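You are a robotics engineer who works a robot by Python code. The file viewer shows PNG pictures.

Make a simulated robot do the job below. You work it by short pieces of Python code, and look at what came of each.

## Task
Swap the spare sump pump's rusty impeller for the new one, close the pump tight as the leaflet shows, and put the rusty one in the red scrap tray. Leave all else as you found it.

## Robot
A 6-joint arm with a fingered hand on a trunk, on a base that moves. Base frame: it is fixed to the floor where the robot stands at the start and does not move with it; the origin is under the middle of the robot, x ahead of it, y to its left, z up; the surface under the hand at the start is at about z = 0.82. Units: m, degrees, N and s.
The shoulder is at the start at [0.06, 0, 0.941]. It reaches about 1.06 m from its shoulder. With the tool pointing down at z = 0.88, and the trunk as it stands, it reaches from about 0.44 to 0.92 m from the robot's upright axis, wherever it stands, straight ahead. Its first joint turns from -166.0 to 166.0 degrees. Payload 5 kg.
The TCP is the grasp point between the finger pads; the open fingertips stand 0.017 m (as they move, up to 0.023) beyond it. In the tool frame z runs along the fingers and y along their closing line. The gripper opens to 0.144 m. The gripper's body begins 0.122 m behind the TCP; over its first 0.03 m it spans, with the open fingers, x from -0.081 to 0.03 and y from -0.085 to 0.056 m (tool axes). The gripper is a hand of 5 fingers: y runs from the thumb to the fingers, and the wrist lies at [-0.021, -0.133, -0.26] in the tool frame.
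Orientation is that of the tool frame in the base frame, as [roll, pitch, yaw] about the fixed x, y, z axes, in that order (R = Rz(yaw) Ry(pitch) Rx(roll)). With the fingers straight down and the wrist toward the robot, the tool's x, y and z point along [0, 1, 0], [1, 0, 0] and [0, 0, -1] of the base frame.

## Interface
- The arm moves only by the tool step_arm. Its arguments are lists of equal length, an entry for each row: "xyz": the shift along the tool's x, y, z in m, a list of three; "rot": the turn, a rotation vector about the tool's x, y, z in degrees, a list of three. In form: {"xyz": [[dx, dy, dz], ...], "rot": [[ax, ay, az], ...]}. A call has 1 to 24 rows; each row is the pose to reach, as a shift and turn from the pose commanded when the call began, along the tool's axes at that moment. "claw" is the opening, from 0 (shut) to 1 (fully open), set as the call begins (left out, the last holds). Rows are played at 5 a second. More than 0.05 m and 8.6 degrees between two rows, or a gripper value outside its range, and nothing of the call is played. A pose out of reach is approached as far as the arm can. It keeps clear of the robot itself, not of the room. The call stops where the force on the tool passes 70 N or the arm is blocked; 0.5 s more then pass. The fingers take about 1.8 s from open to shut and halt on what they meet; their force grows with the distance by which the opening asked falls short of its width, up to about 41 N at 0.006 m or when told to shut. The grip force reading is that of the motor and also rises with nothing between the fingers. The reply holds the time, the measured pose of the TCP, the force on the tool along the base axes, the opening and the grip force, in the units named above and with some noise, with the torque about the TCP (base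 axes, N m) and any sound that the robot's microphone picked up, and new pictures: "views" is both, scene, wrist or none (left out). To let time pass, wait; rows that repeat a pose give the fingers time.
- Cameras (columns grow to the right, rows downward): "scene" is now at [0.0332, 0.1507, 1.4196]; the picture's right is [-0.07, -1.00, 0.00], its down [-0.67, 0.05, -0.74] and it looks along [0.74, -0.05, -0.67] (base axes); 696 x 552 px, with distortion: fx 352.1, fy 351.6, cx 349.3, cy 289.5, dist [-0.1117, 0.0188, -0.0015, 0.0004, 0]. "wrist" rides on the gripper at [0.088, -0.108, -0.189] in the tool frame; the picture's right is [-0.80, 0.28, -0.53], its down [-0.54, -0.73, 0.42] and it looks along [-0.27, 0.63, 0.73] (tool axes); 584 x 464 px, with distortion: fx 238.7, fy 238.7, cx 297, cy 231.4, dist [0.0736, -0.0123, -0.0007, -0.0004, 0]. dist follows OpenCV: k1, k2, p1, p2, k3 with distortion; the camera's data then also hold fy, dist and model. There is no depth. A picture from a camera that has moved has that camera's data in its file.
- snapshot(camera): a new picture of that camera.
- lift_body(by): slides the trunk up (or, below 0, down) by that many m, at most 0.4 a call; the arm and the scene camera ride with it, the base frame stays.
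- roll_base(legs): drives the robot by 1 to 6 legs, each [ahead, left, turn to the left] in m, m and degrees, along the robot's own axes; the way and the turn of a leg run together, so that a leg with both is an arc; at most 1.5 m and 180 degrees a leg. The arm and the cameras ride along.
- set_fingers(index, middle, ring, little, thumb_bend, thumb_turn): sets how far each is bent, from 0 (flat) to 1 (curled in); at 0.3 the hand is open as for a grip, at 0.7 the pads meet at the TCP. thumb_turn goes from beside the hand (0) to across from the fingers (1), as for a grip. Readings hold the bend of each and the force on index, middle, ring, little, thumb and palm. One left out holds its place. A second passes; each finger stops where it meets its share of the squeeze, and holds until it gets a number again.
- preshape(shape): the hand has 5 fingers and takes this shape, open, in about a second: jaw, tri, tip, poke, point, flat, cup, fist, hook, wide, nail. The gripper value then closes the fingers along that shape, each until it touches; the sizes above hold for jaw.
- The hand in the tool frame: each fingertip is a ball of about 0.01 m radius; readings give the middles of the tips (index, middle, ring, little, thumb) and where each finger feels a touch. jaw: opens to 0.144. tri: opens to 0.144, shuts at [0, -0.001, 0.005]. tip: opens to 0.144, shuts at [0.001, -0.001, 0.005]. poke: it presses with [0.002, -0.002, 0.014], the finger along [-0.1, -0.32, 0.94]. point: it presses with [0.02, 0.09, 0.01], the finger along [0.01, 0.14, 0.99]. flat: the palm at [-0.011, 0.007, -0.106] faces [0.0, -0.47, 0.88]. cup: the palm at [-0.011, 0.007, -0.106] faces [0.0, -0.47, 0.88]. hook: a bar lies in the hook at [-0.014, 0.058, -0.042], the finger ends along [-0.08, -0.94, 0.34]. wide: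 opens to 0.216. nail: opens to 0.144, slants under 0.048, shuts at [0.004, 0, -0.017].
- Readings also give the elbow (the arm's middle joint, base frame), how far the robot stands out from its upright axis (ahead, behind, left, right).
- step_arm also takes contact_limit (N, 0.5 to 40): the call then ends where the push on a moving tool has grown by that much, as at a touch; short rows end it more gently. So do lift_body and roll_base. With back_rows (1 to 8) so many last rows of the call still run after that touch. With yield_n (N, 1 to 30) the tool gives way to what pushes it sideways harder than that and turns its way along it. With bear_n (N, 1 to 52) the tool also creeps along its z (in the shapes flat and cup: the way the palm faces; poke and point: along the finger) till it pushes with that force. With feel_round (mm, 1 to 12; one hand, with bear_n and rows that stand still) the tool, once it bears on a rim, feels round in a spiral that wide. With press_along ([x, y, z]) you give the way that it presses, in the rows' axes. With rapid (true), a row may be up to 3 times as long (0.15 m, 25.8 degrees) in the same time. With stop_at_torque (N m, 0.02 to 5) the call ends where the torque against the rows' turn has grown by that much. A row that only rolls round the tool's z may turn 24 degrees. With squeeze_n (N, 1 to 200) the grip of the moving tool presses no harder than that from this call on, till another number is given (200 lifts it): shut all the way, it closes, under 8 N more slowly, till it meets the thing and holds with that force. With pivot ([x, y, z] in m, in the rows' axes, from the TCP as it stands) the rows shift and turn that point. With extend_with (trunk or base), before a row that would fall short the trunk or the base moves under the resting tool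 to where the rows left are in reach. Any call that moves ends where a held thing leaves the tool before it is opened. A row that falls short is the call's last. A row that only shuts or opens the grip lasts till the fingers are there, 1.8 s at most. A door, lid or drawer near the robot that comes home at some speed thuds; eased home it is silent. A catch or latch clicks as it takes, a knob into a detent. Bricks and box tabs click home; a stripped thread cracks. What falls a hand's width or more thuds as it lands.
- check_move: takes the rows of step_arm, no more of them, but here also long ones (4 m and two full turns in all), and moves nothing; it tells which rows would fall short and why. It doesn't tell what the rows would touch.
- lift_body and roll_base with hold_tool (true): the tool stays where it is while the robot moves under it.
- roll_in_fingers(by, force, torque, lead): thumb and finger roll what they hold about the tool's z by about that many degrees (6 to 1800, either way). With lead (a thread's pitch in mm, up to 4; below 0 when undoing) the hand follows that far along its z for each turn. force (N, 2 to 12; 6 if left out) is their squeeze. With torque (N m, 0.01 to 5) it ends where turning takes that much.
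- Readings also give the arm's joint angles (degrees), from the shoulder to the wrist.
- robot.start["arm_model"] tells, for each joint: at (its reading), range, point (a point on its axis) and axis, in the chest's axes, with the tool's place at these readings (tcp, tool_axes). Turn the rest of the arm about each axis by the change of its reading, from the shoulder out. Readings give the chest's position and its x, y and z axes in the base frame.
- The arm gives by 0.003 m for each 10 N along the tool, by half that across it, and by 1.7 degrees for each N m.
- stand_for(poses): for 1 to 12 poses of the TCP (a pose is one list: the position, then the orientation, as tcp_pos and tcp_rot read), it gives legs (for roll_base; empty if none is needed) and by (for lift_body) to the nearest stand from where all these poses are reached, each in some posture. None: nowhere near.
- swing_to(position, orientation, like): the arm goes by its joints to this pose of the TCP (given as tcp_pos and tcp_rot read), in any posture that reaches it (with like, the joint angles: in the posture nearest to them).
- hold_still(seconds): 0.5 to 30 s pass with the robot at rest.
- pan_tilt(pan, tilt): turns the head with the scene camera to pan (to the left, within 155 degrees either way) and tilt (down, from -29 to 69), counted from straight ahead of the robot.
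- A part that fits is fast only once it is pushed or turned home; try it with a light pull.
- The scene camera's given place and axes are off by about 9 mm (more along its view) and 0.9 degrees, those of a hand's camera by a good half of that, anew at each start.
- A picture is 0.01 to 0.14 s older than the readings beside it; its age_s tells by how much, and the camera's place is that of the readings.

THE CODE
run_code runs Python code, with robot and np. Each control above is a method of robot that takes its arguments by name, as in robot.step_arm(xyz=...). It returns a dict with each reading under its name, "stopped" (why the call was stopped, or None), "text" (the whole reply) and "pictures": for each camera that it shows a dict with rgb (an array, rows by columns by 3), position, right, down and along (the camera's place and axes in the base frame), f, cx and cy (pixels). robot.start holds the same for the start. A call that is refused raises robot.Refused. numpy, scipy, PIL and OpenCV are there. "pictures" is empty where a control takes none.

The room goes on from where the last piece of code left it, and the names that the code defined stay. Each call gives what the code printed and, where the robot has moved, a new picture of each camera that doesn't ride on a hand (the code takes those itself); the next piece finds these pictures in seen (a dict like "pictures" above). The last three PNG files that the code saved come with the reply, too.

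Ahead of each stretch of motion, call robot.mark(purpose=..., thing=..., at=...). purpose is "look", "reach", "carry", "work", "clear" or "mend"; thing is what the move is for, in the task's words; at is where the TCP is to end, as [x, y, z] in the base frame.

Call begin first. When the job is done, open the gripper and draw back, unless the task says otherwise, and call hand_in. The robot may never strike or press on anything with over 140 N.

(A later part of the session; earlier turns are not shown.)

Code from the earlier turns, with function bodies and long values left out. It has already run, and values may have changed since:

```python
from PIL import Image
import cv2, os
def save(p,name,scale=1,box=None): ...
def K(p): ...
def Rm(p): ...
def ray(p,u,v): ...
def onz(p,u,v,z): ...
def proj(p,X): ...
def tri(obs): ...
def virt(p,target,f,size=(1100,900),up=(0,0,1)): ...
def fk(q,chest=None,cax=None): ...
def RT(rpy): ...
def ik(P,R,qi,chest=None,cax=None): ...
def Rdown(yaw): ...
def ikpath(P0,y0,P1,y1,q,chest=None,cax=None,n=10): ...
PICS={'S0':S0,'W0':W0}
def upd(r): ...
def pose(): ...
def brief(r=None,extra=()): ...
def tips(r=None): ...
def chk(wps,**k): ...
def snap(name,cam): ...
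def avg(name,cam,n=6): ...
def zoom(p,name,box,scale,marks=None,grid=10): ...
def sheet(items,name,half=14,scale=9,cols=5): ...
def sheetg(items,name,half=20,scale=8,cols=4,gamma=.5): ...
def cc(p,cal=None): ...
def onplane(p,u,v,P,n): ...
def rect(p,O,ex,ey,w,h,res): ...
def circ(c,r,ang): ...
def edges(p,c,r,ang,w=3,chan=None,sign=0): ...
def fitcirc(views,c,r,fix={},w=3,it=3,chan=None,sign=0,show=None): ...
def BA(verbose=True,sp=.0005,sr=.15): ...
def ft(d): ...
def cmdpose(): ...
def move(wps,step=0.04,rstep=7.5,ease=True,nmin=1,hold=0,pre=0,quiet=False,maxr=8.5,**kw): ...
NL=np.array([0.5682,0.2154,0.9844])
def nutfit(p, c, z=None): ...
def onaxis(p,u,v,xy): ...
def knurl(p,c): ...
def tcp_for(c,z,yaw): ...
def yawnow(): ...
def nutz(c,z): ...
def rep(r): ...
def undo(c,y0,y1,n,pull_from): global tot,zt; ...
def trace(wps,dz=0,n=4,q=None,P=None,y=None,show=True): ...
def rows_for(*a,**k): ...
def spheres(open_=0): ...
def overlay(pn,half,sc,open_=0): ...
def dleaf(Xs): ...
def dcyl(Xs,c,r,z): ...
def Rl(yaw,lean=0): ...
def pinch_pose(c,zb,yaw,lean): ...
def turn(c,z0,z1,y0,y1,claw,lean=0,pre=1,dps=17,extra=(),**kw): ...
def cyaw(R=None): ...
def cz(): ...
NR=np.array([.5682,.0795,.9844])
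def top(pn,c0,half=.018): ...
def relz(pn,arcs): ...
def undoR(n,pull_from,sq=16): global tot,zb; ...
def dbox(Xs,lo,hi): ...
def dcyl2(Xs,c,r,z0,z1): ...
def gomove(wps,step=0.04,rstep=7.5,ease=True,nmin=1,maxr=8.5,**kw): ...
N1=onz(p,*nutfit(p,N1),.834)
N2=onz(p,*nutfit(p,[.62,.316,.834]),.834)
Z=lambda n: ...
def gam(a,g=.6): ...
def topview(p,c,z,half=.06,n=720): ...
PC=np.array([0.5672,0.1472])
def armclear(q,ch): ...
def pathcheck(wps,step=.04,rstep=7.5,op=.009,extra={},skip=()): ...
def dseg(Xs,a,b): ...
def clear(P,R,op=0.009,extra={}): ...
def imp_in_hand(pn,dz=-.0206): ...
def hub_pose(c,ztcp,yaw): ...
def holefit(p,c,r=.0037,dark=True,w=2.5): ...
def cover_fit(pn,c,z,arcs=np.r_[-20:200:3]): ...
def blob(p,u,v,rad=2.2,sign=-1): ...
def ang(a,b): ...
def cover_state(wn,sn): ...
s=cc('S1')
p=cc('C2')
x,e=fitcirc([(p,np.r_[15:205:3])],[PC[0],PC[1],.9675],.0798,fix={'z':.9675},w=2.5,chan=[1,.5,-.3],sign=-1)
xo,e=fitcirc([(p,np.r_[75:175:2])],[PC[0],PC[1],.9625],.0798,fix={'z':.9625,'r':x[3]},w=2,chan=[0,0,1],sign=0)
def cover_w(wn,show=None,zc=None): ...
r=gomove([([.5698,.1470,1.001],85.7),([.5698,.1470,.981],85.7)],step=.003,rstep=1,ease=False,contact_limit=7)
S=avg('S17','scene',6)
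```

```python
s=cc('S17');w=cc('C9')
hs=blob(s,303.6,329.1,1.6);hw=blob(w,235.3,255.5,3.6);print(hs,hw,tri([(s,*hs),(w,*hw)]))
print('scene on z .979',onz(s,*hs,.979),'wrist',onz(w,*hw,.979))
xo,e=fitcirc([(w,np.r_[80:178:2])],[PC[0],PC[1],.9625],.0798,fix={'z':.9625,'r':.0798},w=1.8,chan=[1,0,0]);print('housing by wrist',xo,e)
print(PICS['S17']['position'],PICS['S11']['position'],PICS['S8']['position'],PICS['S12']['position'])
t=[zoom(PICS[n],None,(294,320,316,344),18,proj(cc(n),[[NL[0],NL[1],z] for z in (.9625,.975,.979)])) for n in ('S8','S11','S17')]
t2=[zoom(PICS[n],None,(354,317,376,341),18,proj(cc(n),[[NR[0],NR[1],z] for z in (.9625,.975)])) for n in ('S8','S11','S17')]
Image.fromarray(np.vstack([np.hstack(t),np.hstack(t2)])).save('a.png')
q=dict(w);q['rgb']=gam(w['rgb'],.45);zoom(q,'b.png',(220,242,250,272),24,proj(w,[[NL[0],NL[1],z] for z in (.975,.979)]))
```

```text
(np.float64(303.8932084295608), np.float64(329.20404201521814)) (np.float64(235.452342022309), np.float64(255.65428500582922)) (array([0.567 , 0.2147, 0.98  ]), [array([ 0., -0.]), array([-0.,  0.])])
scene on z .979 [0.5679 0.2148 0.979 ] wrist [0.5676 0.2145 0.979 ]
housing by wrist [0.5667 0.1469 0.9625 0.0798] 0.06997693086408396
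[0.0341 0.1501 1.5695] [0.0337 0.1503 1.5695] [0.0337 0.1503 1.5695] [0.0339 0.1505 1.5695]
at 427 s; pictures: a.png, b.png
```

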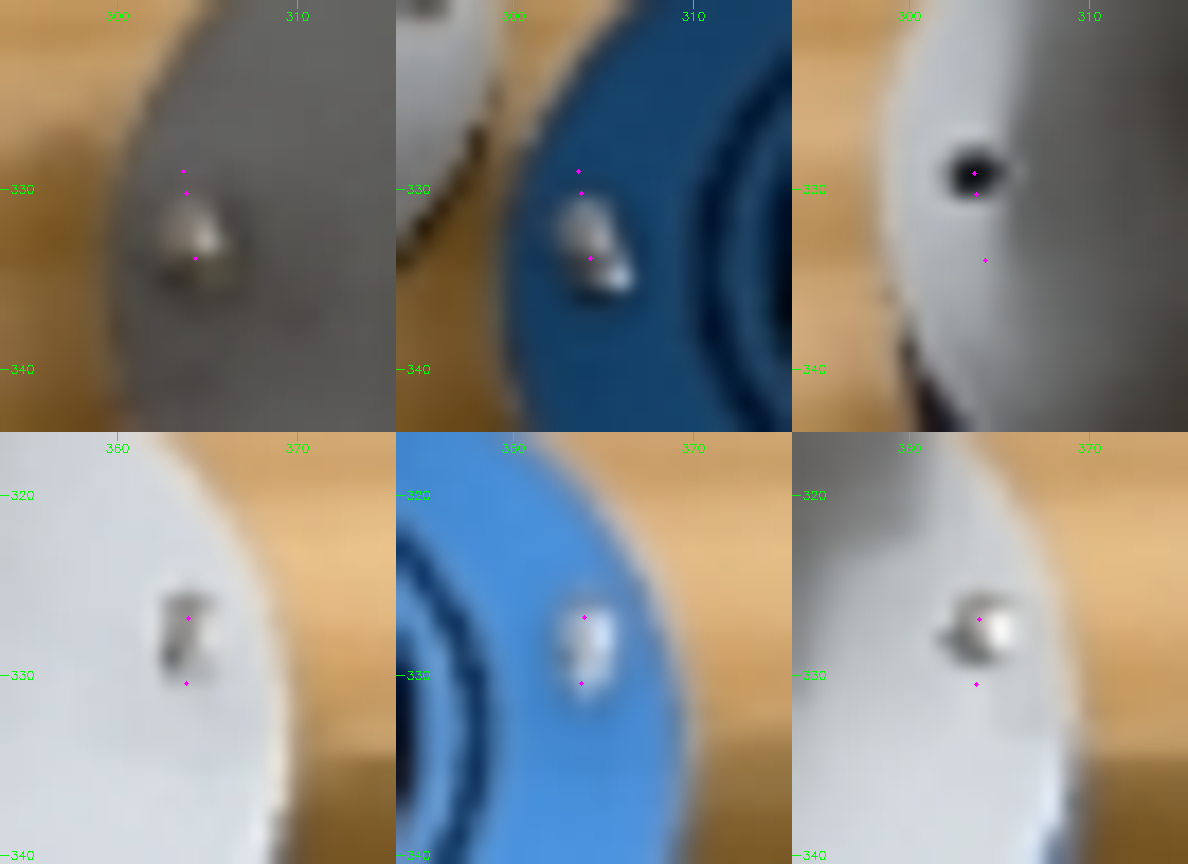

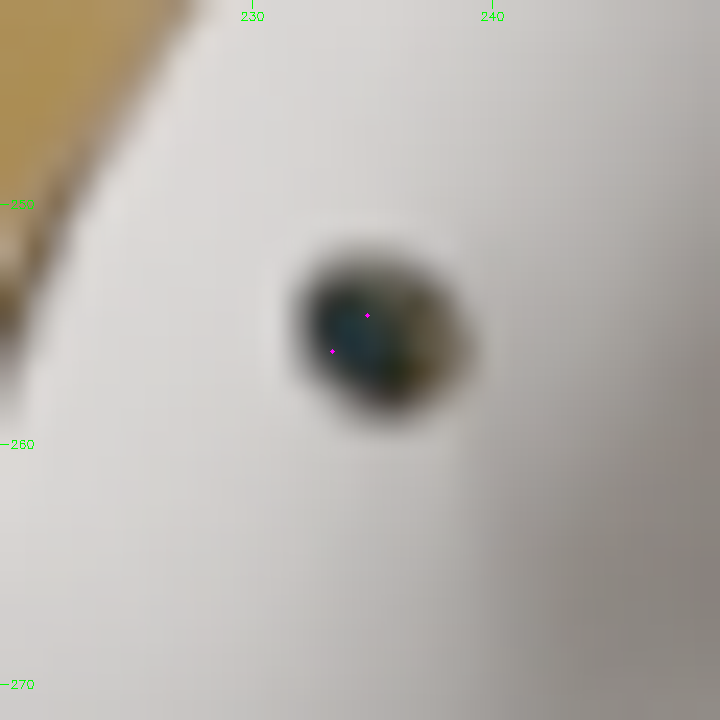

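```python
robot.mark(purpose='mend',thing='cover: bring the left hole over its stud',at=[0.5688,0.147,0.985])
r=gomove([([.5697,.1472,.9975],85.7),([.5685,.1472,.9975],86.7)],step=.002,rstep=.6,ease=False)
avg('C10','wrist',3)
r=gomove([([.5685,.1472,.981],86.7)],step=.0025,ease=False,contact_limit=6.5);print(r.get('touch'),cmdpose()[0])
avg('C11','wrist',4);S=avg('S18','scene',6)
zoom(PICS['C11'],'a.png',(195,210,375,390),5);zoom(S,'b.png',(290,295,378,375),11)
```

```text
{'t': 427.9, 'stopped': None, 'tcp_pos': [0.5692, 0.1487, 0.998], 'tcp_rot': [-179.9, 0.0, 86.8], 'force': [0.3, -0.8, -6.2], 'torque': [0.01, -0.06, 0.07], 'grip_width': 0.0367, 'finger_force': 25.8, 'finger forces': [12.4, 13.0, 0.1, 0.0, 23.3, 0.0]}
{'t': 430.0, 'stopped': "stopped in row 7: the force on the tool changed by as much as was asked; the commanded pose now lies on the row's line, as far along as the tool got", 'tcp_pos': [0.5685, 0.148, 0.9863], 'tcp_rot': [-179.9, 0.1, 86.8], 'force': [0.8, 0.4, -3.1], 'torque': [-0.04, -0.03, 0.12], 'grip_width': 0.0369, 'finger_force': 25.6, 'finger forces': [11.2, 15.2, 0.0, 0.1, 24.3, 0.0]}
[[0.0098, 0.0198, 0.0047], [-0.0115, 0.0197, 0.0059], None, None, [-0.0005, -0.025, 0.0037]] [0.5685 0.1473 0.985 ]
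at 430 s; pictures: scene, a.png, b.png
```

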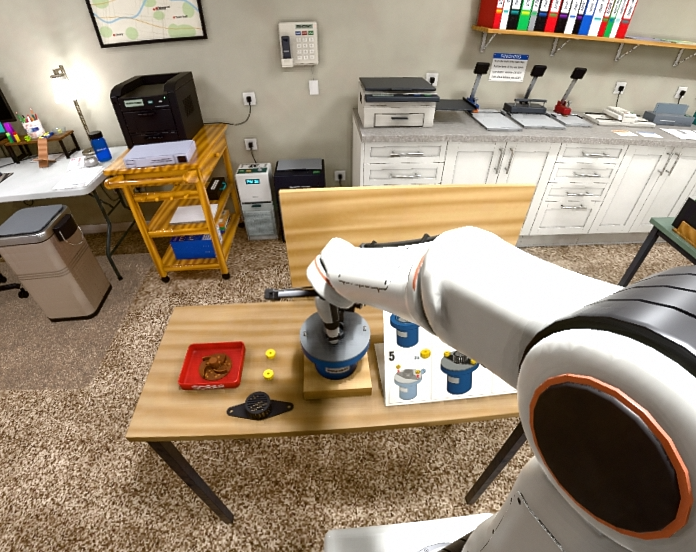

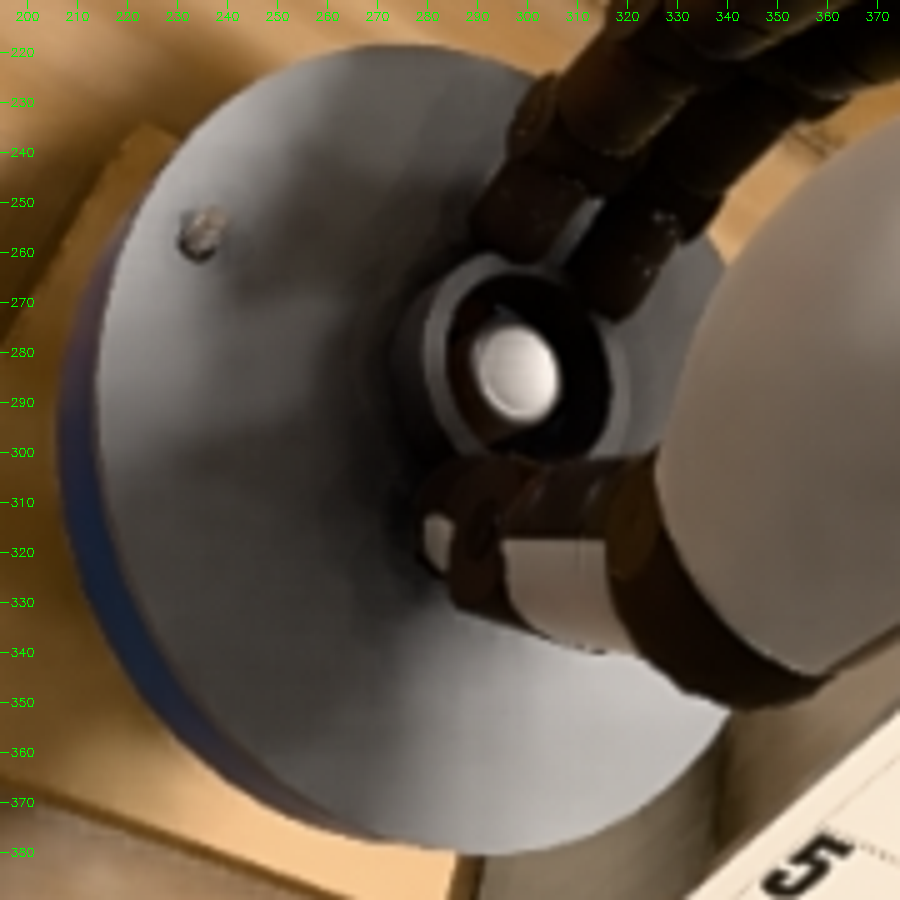

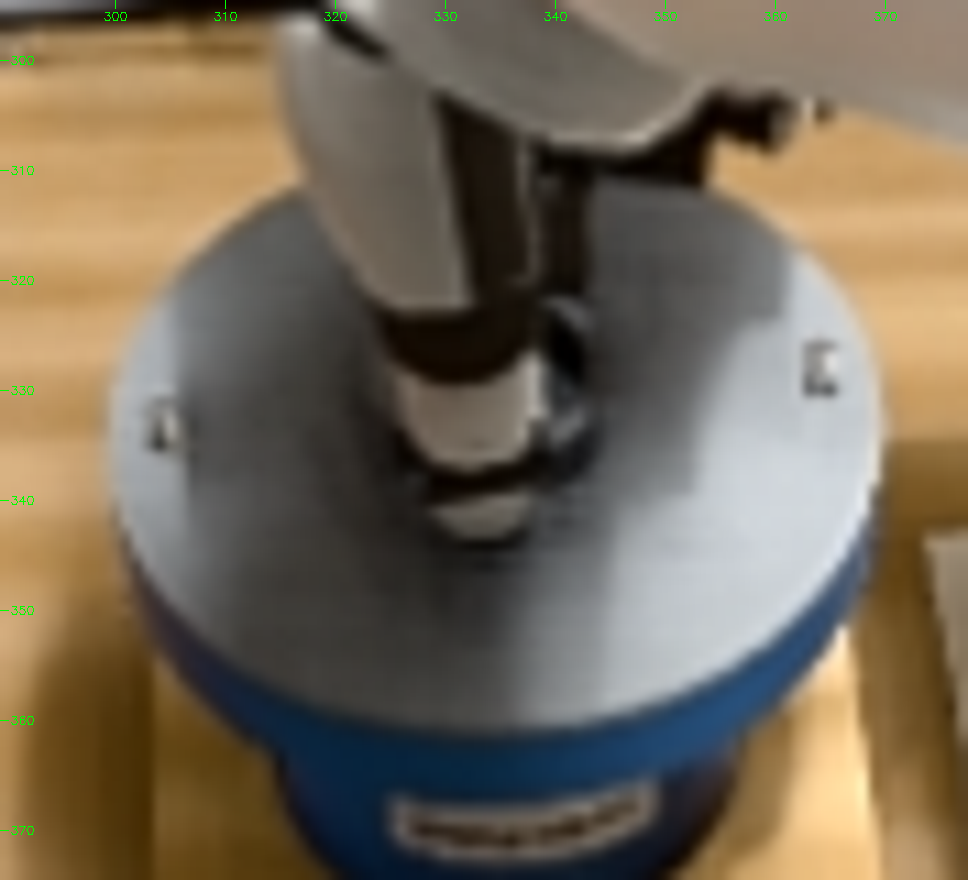

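```python
robot.mark(purpose='work',thing='cover: press it home',at=[0.5685,0.147,0.985])
r=upd(robot.step_arm(**Z(4),bear_n=5));brief(r)
robot.mark(purpose='clear',thing='cover',at=[0.566,0.155,1.045])
r=gomove([([.5685,.1473,.9858],86.7)],claw=0.43,hold=1)
r=gomove([([.5685,.1475,1.015],87.5),([.566,.156,1.045],90)],step=.02,claw=0.53)
avg('C12','wrist',5);S=avg('S19','scene',6)
Image.fromarray(np.hstack([zoom(PICS[n],None,(195,230,345,390),5) for n in ('C0','C12')])).save('a.png')
Image.fromarray(np.hstack([zoom(PICS[n],None,(290,295,378,375),8) for n in ('S8','S19')])).save('b.png')
p=cc('B4');xb,e=fitcirc([(p,np.r_[-100:150:5])],[.4665,.331,.8505],.0288,fix={'z':.8505},w=3);print('cap on table',xb,e);hb=onz(p,217.2,267.8,.8235);print(hb,ang(hb,xb))
```

```text
{'t': 431.1, 'stopped': None, 'tcp_pos': [0.5685, 0.148, 0.9862], 'tcp_rot': [-179.9, 0.1, 86.8], 'force': [1.5, -0.1, -0.9], 'torque': [-0.06, -0.05, 0.11], 'grip_width': 0.0369, 'finger_force': 25.3, 'finger forces': [11.5, 15.4, 0.0, 0.1, 24.2, 0.0]}
{'t': 431.9, 'stopped': None, 'tcp_pos': [0.568, 0.1478, 0.9864], 'tcp_rot': [-179.8, 0.0, 86.7], 'force': [0.0, 0.3, 0.3], 'torque': [0.01, -0.01, -0.03], 'grip_width': 0.0439, 'finger_force': 0.0, 'finger forces': [0.0, 0.0, 0.1, 0.0, 0.0, 0.0]}
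{'t': 433.7, 'stopped': None, 'tcp_pos': [0.5639, 0.1578, 1.0485], 'tcp_rot': [179.8, 0.3, 90.1], 'force': [-0.1, -0.4, -0.1], 'torque': [0.0, -0.03, -0.02], 'grip_width': 0.0764, 'finger_force': 0.0, 'finger forces': [0.0, 0.1, 0.1, 0.1, 0.0, 0.0]}
cap on table [0.4679 0.3329 0.8505 0.0289] 0.10662580634560666
[0.4636 0.4017 0.8235] 93.51754588233213
at 434 s; pictures: scene, a.png, b.png
```

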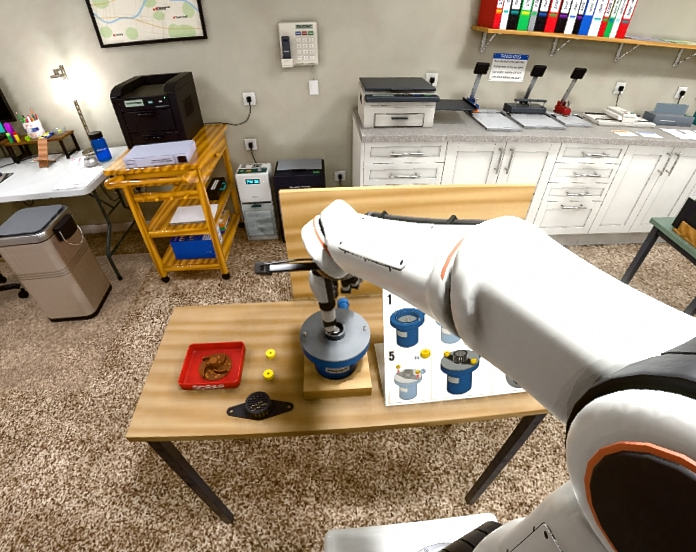

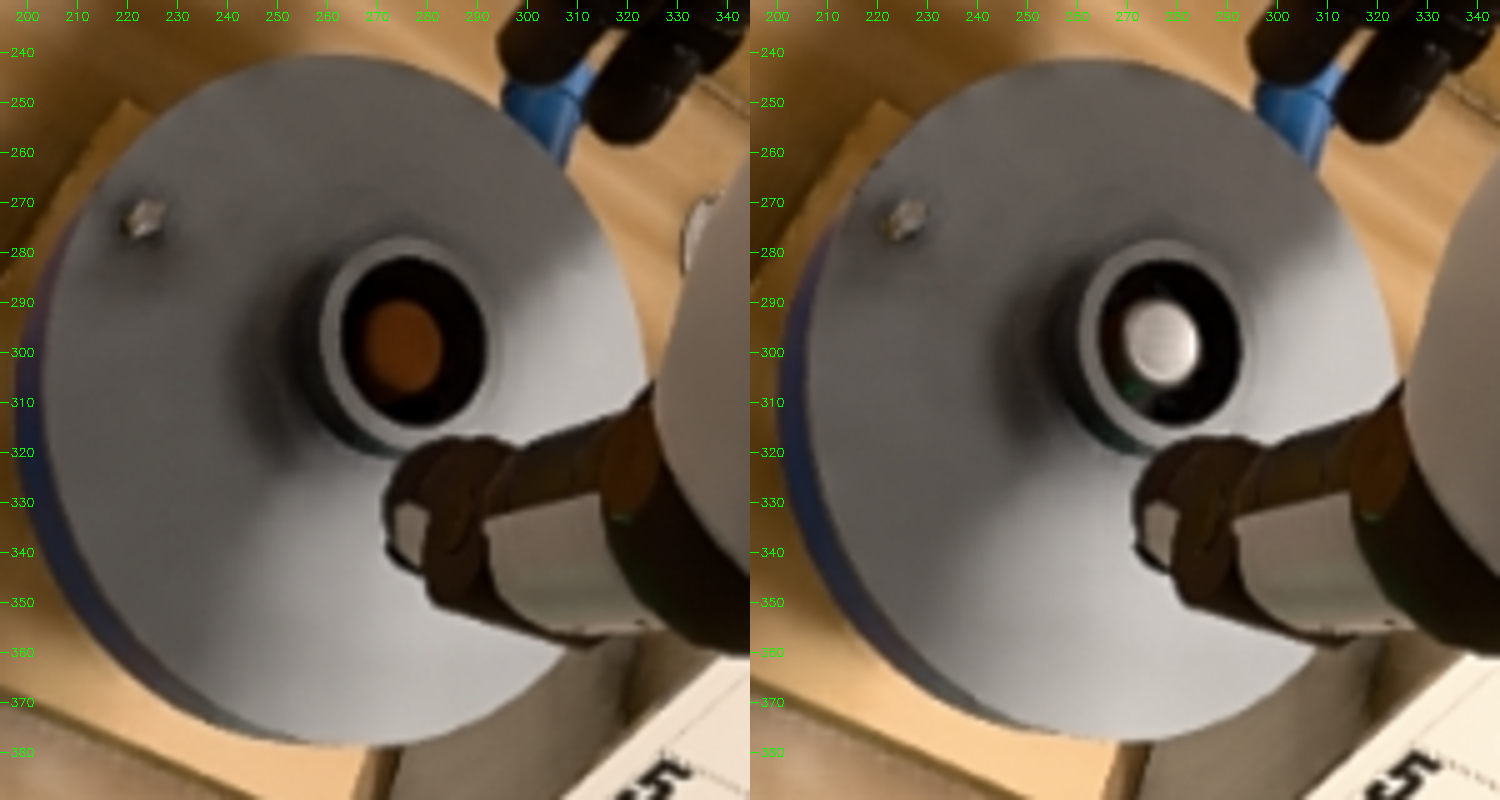

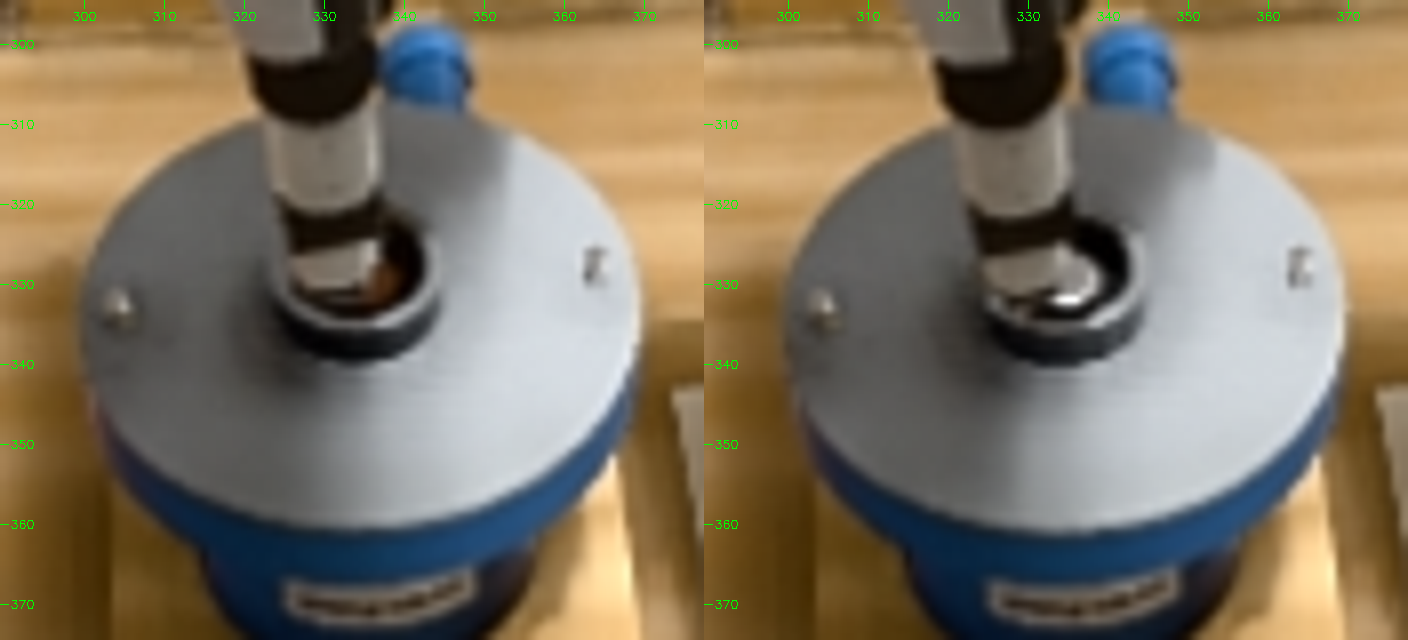

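```python
robot.mark(purpose='reach',thing='strainer bridge',at=[0.468,0.3305,0.846])
r=gomove([([.51,.255,1.035],90),([.470,.325,.96],90),([.4678,.3308,.885],90)],step=[.04,.04,.03],claw=0.52)
avg('B5','wrist',3);p=cc('B5');xb,e=fitcirc([(p,np.r_[-100:150:5])],[.467,.331,.8505],.0288,fix={'z':.8505},w=3);print('cap',xb,e)
r=gomove([([.4682,.3308,.8455],90)],step=.012)
r=upd(robot.step_arm(**Z(5),claw=0.0,squeeze_n=16));brief(r,('touch','fingertips'))
avg('B6','wrist',4)
robot.mark(purpose='carry',thing='strainer bridge onto the pump',at=[0.568,0.147,0.994])
if r['finger_force']>8:
    r=gomove([([.468,.3308,.865],90),([.470,.328,.97],90),([.505,.26,1.04],90),([.560,.158,1.043],90),([.5682,.1474,1.03],90)],step=[.012,.04,.04,.035,.012])
avg('B7','wrist',5);S=avg('S20','scene',8)
def gz(n,box,sc,g=.55,marks=None):
    q=dict(PICS[n]);q['rgb']=gam(q['rgb'],g);return zoom(q,None,box,sc,marks)
Image.fromarray(np.hstack([gz(n,(205,225,340,325),6) for n in ('B2','B7')])).save('a.png')
Image.fromarray(np.hstack([zoom(PICS[n],None,(290,295,378,375),9) for n in ('S7','S20')])).save('b.png')
```

```text
{'t': 436.1, 'stopped': None, 'tcp_pos': [0.4677, 0.3316, 0.8853], 'tcp_rot': [-180.0, 0.1, 90.0], 'force': [-0.6, -0.3, 0.1], 'torque': [-0.01, 0.0, -0.01], 'grip_width': 0.0752, 'finger_force': 0.0, 'finger forces': [0.1, 0.0, 0.0, 0.0, 0.0, 0.0]}
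cap [0.4673 0.3318 0.8505 0.0289] 0.05559489520943844
{'t': 437.5, 'stopped': None, 'tcp_pos': [0.4678, 0.3311, 0.8456], 'tcp_rot': [-180.0, 0.1, 90.0], 'force': [0.7, 0.5, -0.3], 'torque': [0.01, 0.05, -0.01], 'grip_width': 0.0752, 'finger_force': 0.1, 'finger forces': [0.0, 0.1, 0.1, 0.0, 0.1, 0.0]}
{'t': 439.8, 'stopped': None, 'tcp_pos': [0.4679, 0.3311, 0.8455], 'tcp_rot': [-180.0, 0.1, 90.0], 'force': [0.6, -1.2, 0.1], 'torque': [0.0, 0.01, 0.0], 'grip_width': 0.0498, 'finger_force': 15.8, 'finger forces': [6.3, 7.7, 0.1, 0.0, 14.4, 0.0], 'touch': [[0.0103, 0.0269, 0.0049], [-0.0113, 0.0257, 0.0045], None, None, [0.0006, -0.0289, 0.0037]], 'fingertips': [[0.0112, 0.034, 0.0055], [-0.0122, 0.0329, 0.0051], [-0.0358, -0.0077, -0.0915], [-0.0516, -0.0081, -0.0985], [-0.0005, -0.0373, 0.0035]]}
{'t': 442.8, 'stopped': None, 'tcp_pos': [0.5681, 0.1481, 1.0298], 'tcp_rot': [-179.9, 0.0, 90.0], 'force': [0.6, -1.1, -0.4], 'torque': [-0.03, -0.03, -0.01], 'grip_width': 0.0497, 'finger_force': 15.8, 'finger forces': [6.6, 8.1, 0.1, 0.0, 14.8, 0.1]}
at 443 s; pictures: scene, a.png, b.png
```

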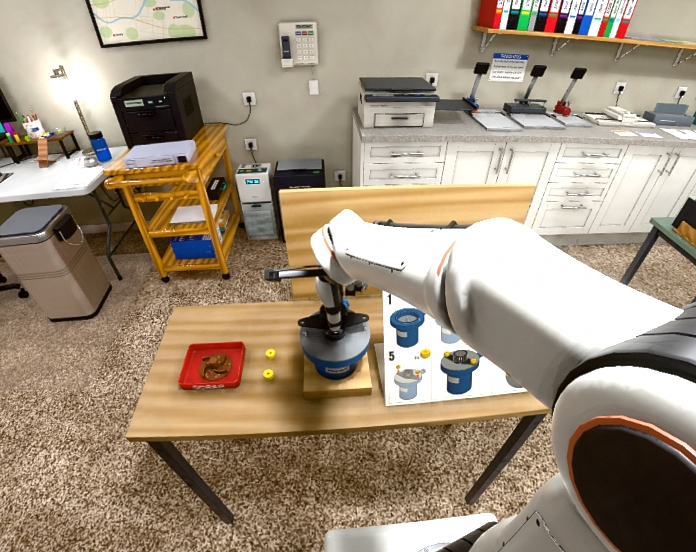

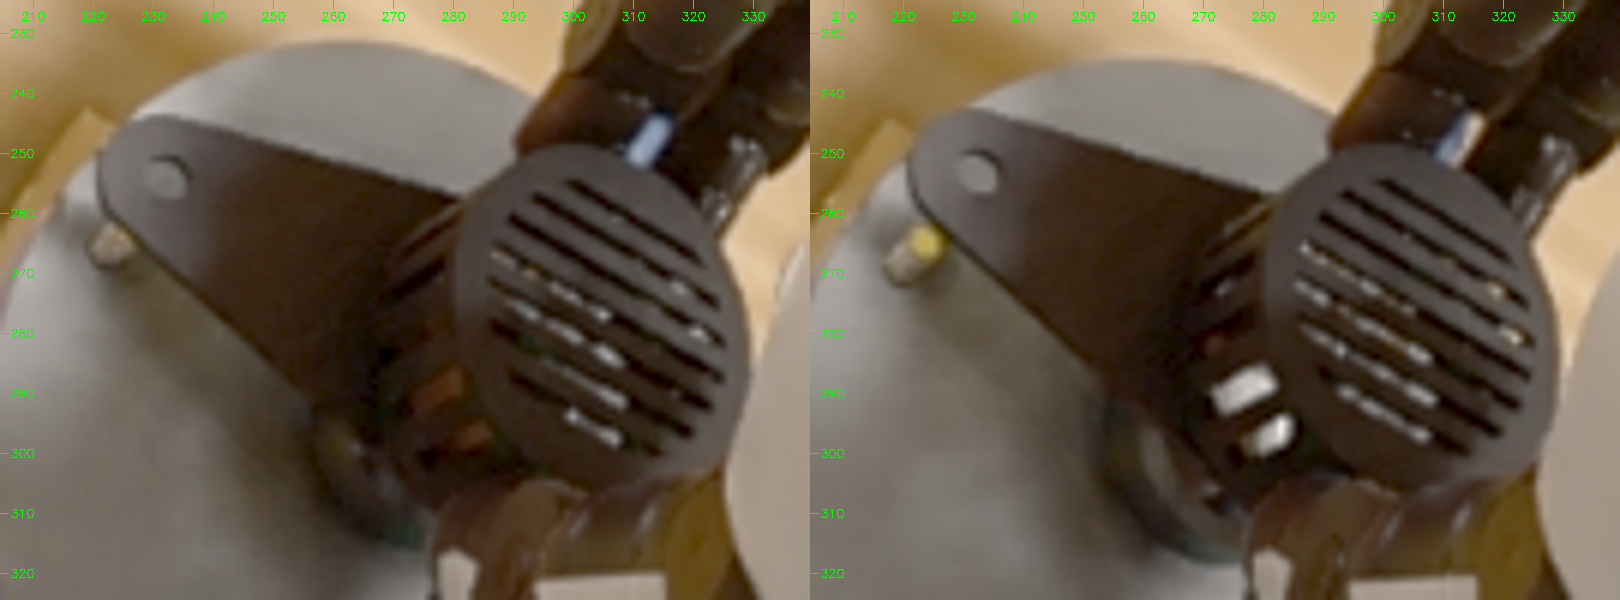

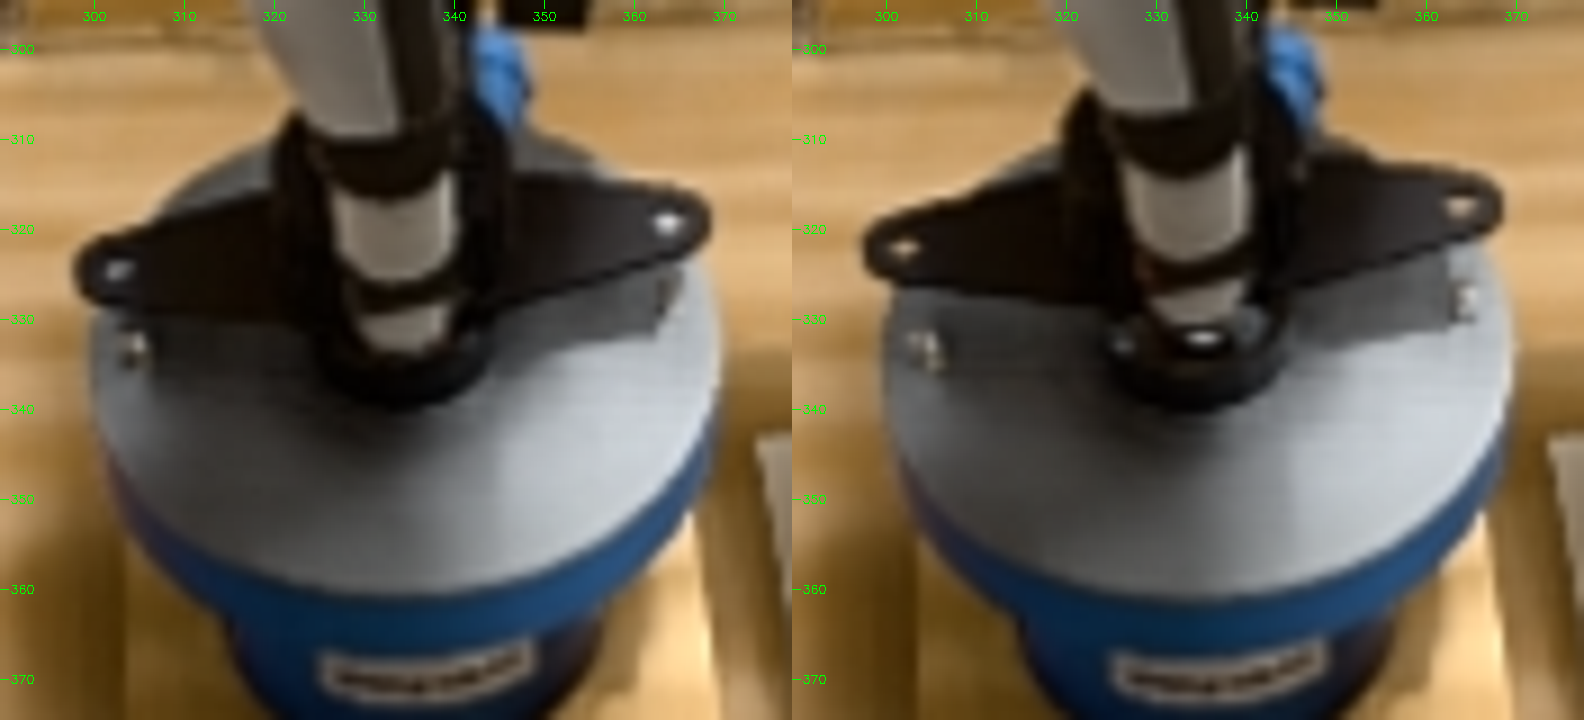

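```python
robot.mark(purpose='work',thing='strainer bridge: lower it over both studs',at=[0.567,0.147,0.994])
r=gomove([([.5672,.1472,1.012],90),([.5672,.1472,1.005],90)],step=.005,ease=False,contact_limit=4)
avg('B8','wrist',5);p=cc('B8');z=r['tcp_pos'][2]
xc,e=fitcirc([(p,np.r_[20:62:2,105:215:2])],[PC[0],PC[1],.9665],.0798,fix={'z':.9665,'r':.0798},w=2.5,chan=[1,0,0]);print('cover',xc,e)
xb,e=fitcirc([(p,np.r_[-100:150:5])],[.567,.147,z+.0047],.0288,fix={'z':z+.0047},w=2);print('cap',xb,e)
p1=cc('B1');xc1,e=fitcirc([(p1,np.r_[20:62:2,105:215:2])],[PC[0],PC[1],.9665],.0798,fix={'z':.9665,'r':.0798},w=2.5,chan=[1,0,0]);print('cover then',xc1,e)
xb1,e=fitcirc([(p1,np.r_[-100:150:5])],[.567,.147,.9988],.0288,fix={'z':.9988},w=2);print('cap then',xb1,e)
Image.fromarray(np.hstack([gz(n,(212,232,262,282),14) for n in ('B1','B8')])).save('a.png');os.remove('b.png')
```

```text
{'t': 444.9, 'stopped': "stopped in row 6: the force on the tool changed by as much as was asked; the commanded pose now lies on the row's line, as far along as the tool got", 'tcp_pos': [0.5668, 0.1486, 1.0073], 'tcp_rot': [-180.0, 0.1, 90.0], 'force': [1.1, -0.7, -0.2], 'torque': [-0.03, 0.01, 0.0], 'grip_width': 0.0497, 'finger_force': 15.4, 'finger forces': [6.6, 8.3, 0.0, 0.0, 14.9, 0.0]}
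cover [0.5644 0.1486 0.9665 0.0798] 0.2476972079598576
cap [0.5669 0.1498 1.012  0.029 ] 0.14264313482910418
cover then [0.5673 0.1478 0.9665 0.0798] 0.24013852079624098
cap then [0.5699 0.1477 0.9988 0.0288] 0.11947919474118573
at 445 s; pictures: scene, a.png
```

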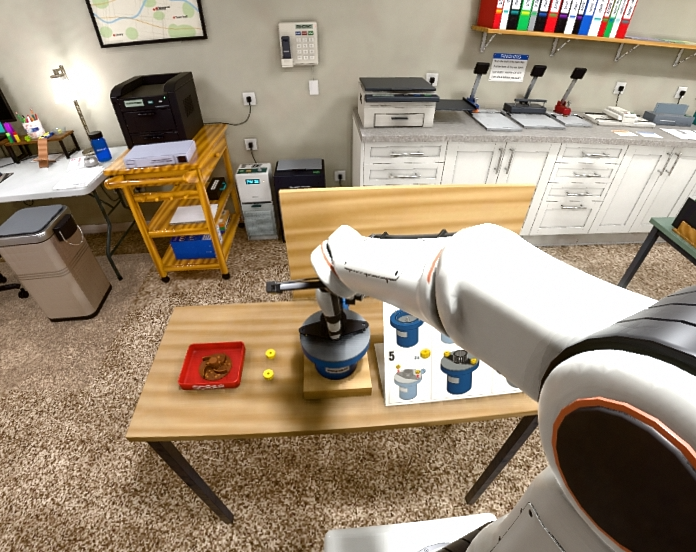

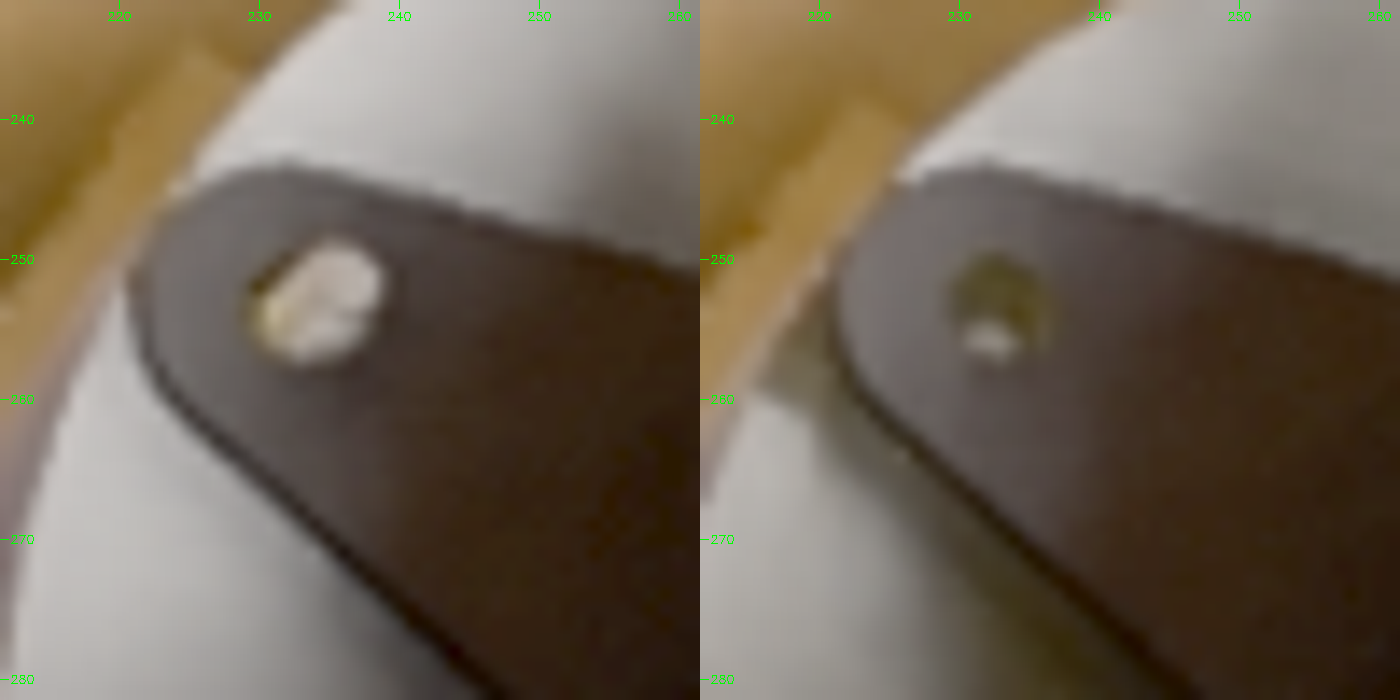

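```python
r=gomove([([.5672,.1455,1.0085],90)],hold=1)
r=gomove([([.5672,.1457,.990],90)],step=.0025,ease=False,contact_limit=4);print(cmdpose()[0])
avg('B9','wrist',5);S=avg('S21','scene',6)
Image.fromarray(np.hstack([gz(n,(212,232,262,282),14) for n in ('B1','B9')])).save('a.png');zoom(S,'b.png',(290,295,378,375),10)
```

```text
{'t': 445.4, 'stopped': None, 'tcp_pos': [0.5672, 0.146, 1.0069], 'tcp_rot': [-180.0, 0.0, 89.9], 'force': [-0.1, 0.6, -0.4], 'torque': [0.02, 0.0, 0.03], 'grip_width': 0.0498, 'finger_force': 16.3, 'finger forces': [6.9, 7.7, 0.1, 0.1, 14.8, 0.0]}
{'t': 447.8, 'stopped': "stopped in row 8: the force on the tool changed by as much as was asked; the commanded pose now lies on the row's line, as far along as the tool got", 'tcp_pos': [0.5672, 0.1453, 0.9922], 'tcp_rot': [-180.0, 0.1, 90.0], 'force': [-0.3, -0.3, 0.6], 'torque': [0.01, 0.0, 0.05], 'grip_width': 0.0497, 'finger_force': 15.9, 'finger forces': [7.0, 8.0, 0.0, 0.0, 15.3, 0.0]}
[0.5673 0.146  0.9922]
at 448 s; pictures: scene, a.png, b.png
```

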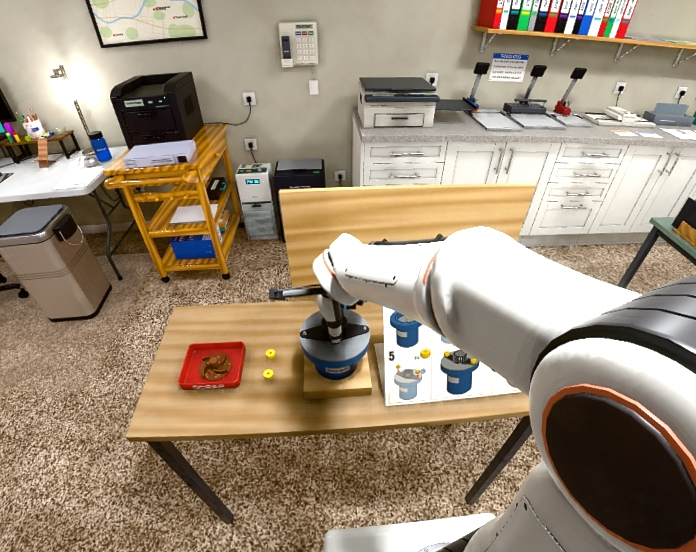

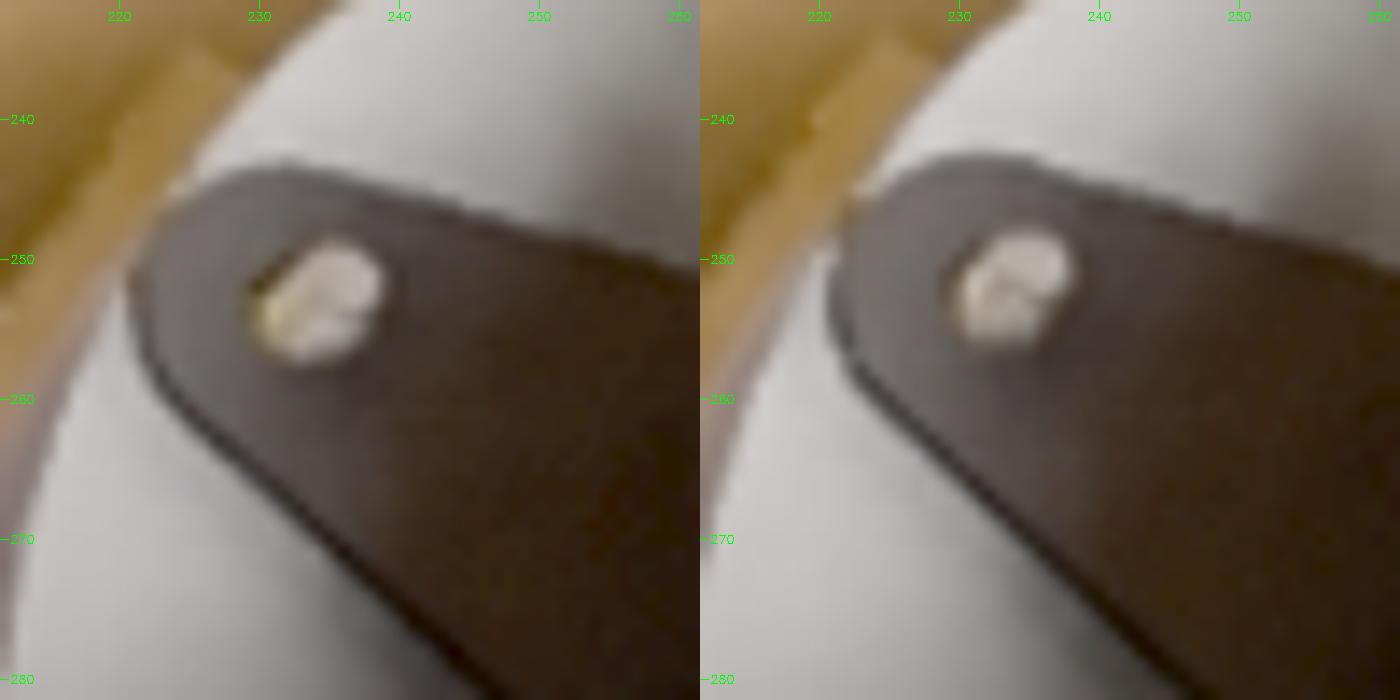

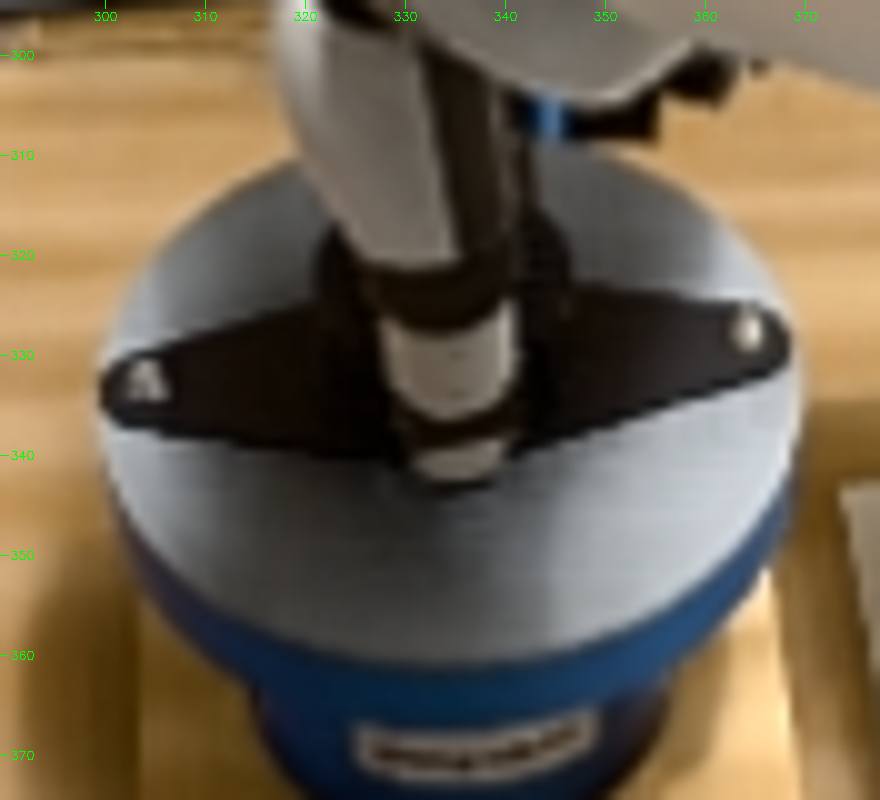

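```python
robot.mark(purpose='clear',thing='strainer bridge',at=[0.566,0.17,1.04])
r=gomove([([.5673,.146,1.02],90),([.566,.17,1.045],95)],step=.02,pre=1,claw=0.55)
r=upd(robot.preshape(shape='tip'))
avg('B10','wrist',4);p=cc('B10')
N1=onz(p,*nutfit(p,N1),.8335);N2=onz(p,*nutfit(p,N2),.8335);print(N1,N2)
robot.mark(purpose='reach',thing='first thumb nut',at=[0.56,0.318,0.838])
r=gomove([([.562,.28,1.02],125),pinch_pose(N1,.93,148,0),pinch_pose(N1,.858,150,0)],step=[.04,.04,.025],claw=0.25)
avg('M0','wrist',4);p=cc('M0');u,v=nutfit(p,N1);n=onz(p,u,v,.8335);print(n,r['grip_width'])
zoom(PICS['M0'],'a.png',(240,230,350,340),7,[(u,v)]);save(PICS['B10'],'b.png',2)
```

```text
{'t': 450.5, 'stopped': None, 'tcp_pos': [0.5648, 0.1714, 1.0466], 'tcp_rot': [-179.9, 0.0, 95.0], 'force': [-0.2, -0.2, -1.2], 'torque': [-0.03, 0.0, -0.03], 'grip_width': 0.0791, 'finger_force': 0.0, 'finger forces': [0.1, 0.0, 0.0, 0.0, 0.0, 0.1]}
[0.5589 0.319  0.8335] [0.6245 0.3188 0.8335]
{'t': 454.1, 'stopped': None, 'tcp_pos': [0.5595, 0.3204, 0.8609], 'tcp_rot': [-179.6, -0.2, 149.8], 'force': [0.5, -0.8, -0.4], 'torque': [-0.01, 0.02, 0.01], 'grip_width': 0.0348, 'finger_force': 0.0, 'finger forces': [0.0, 0.1, 0.0, 0.0, 0.0, 0.0]}
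[0.5583 0.3183 0.8335] 0.0348
at 454 s; pictures: scene, a.png, b.png
```

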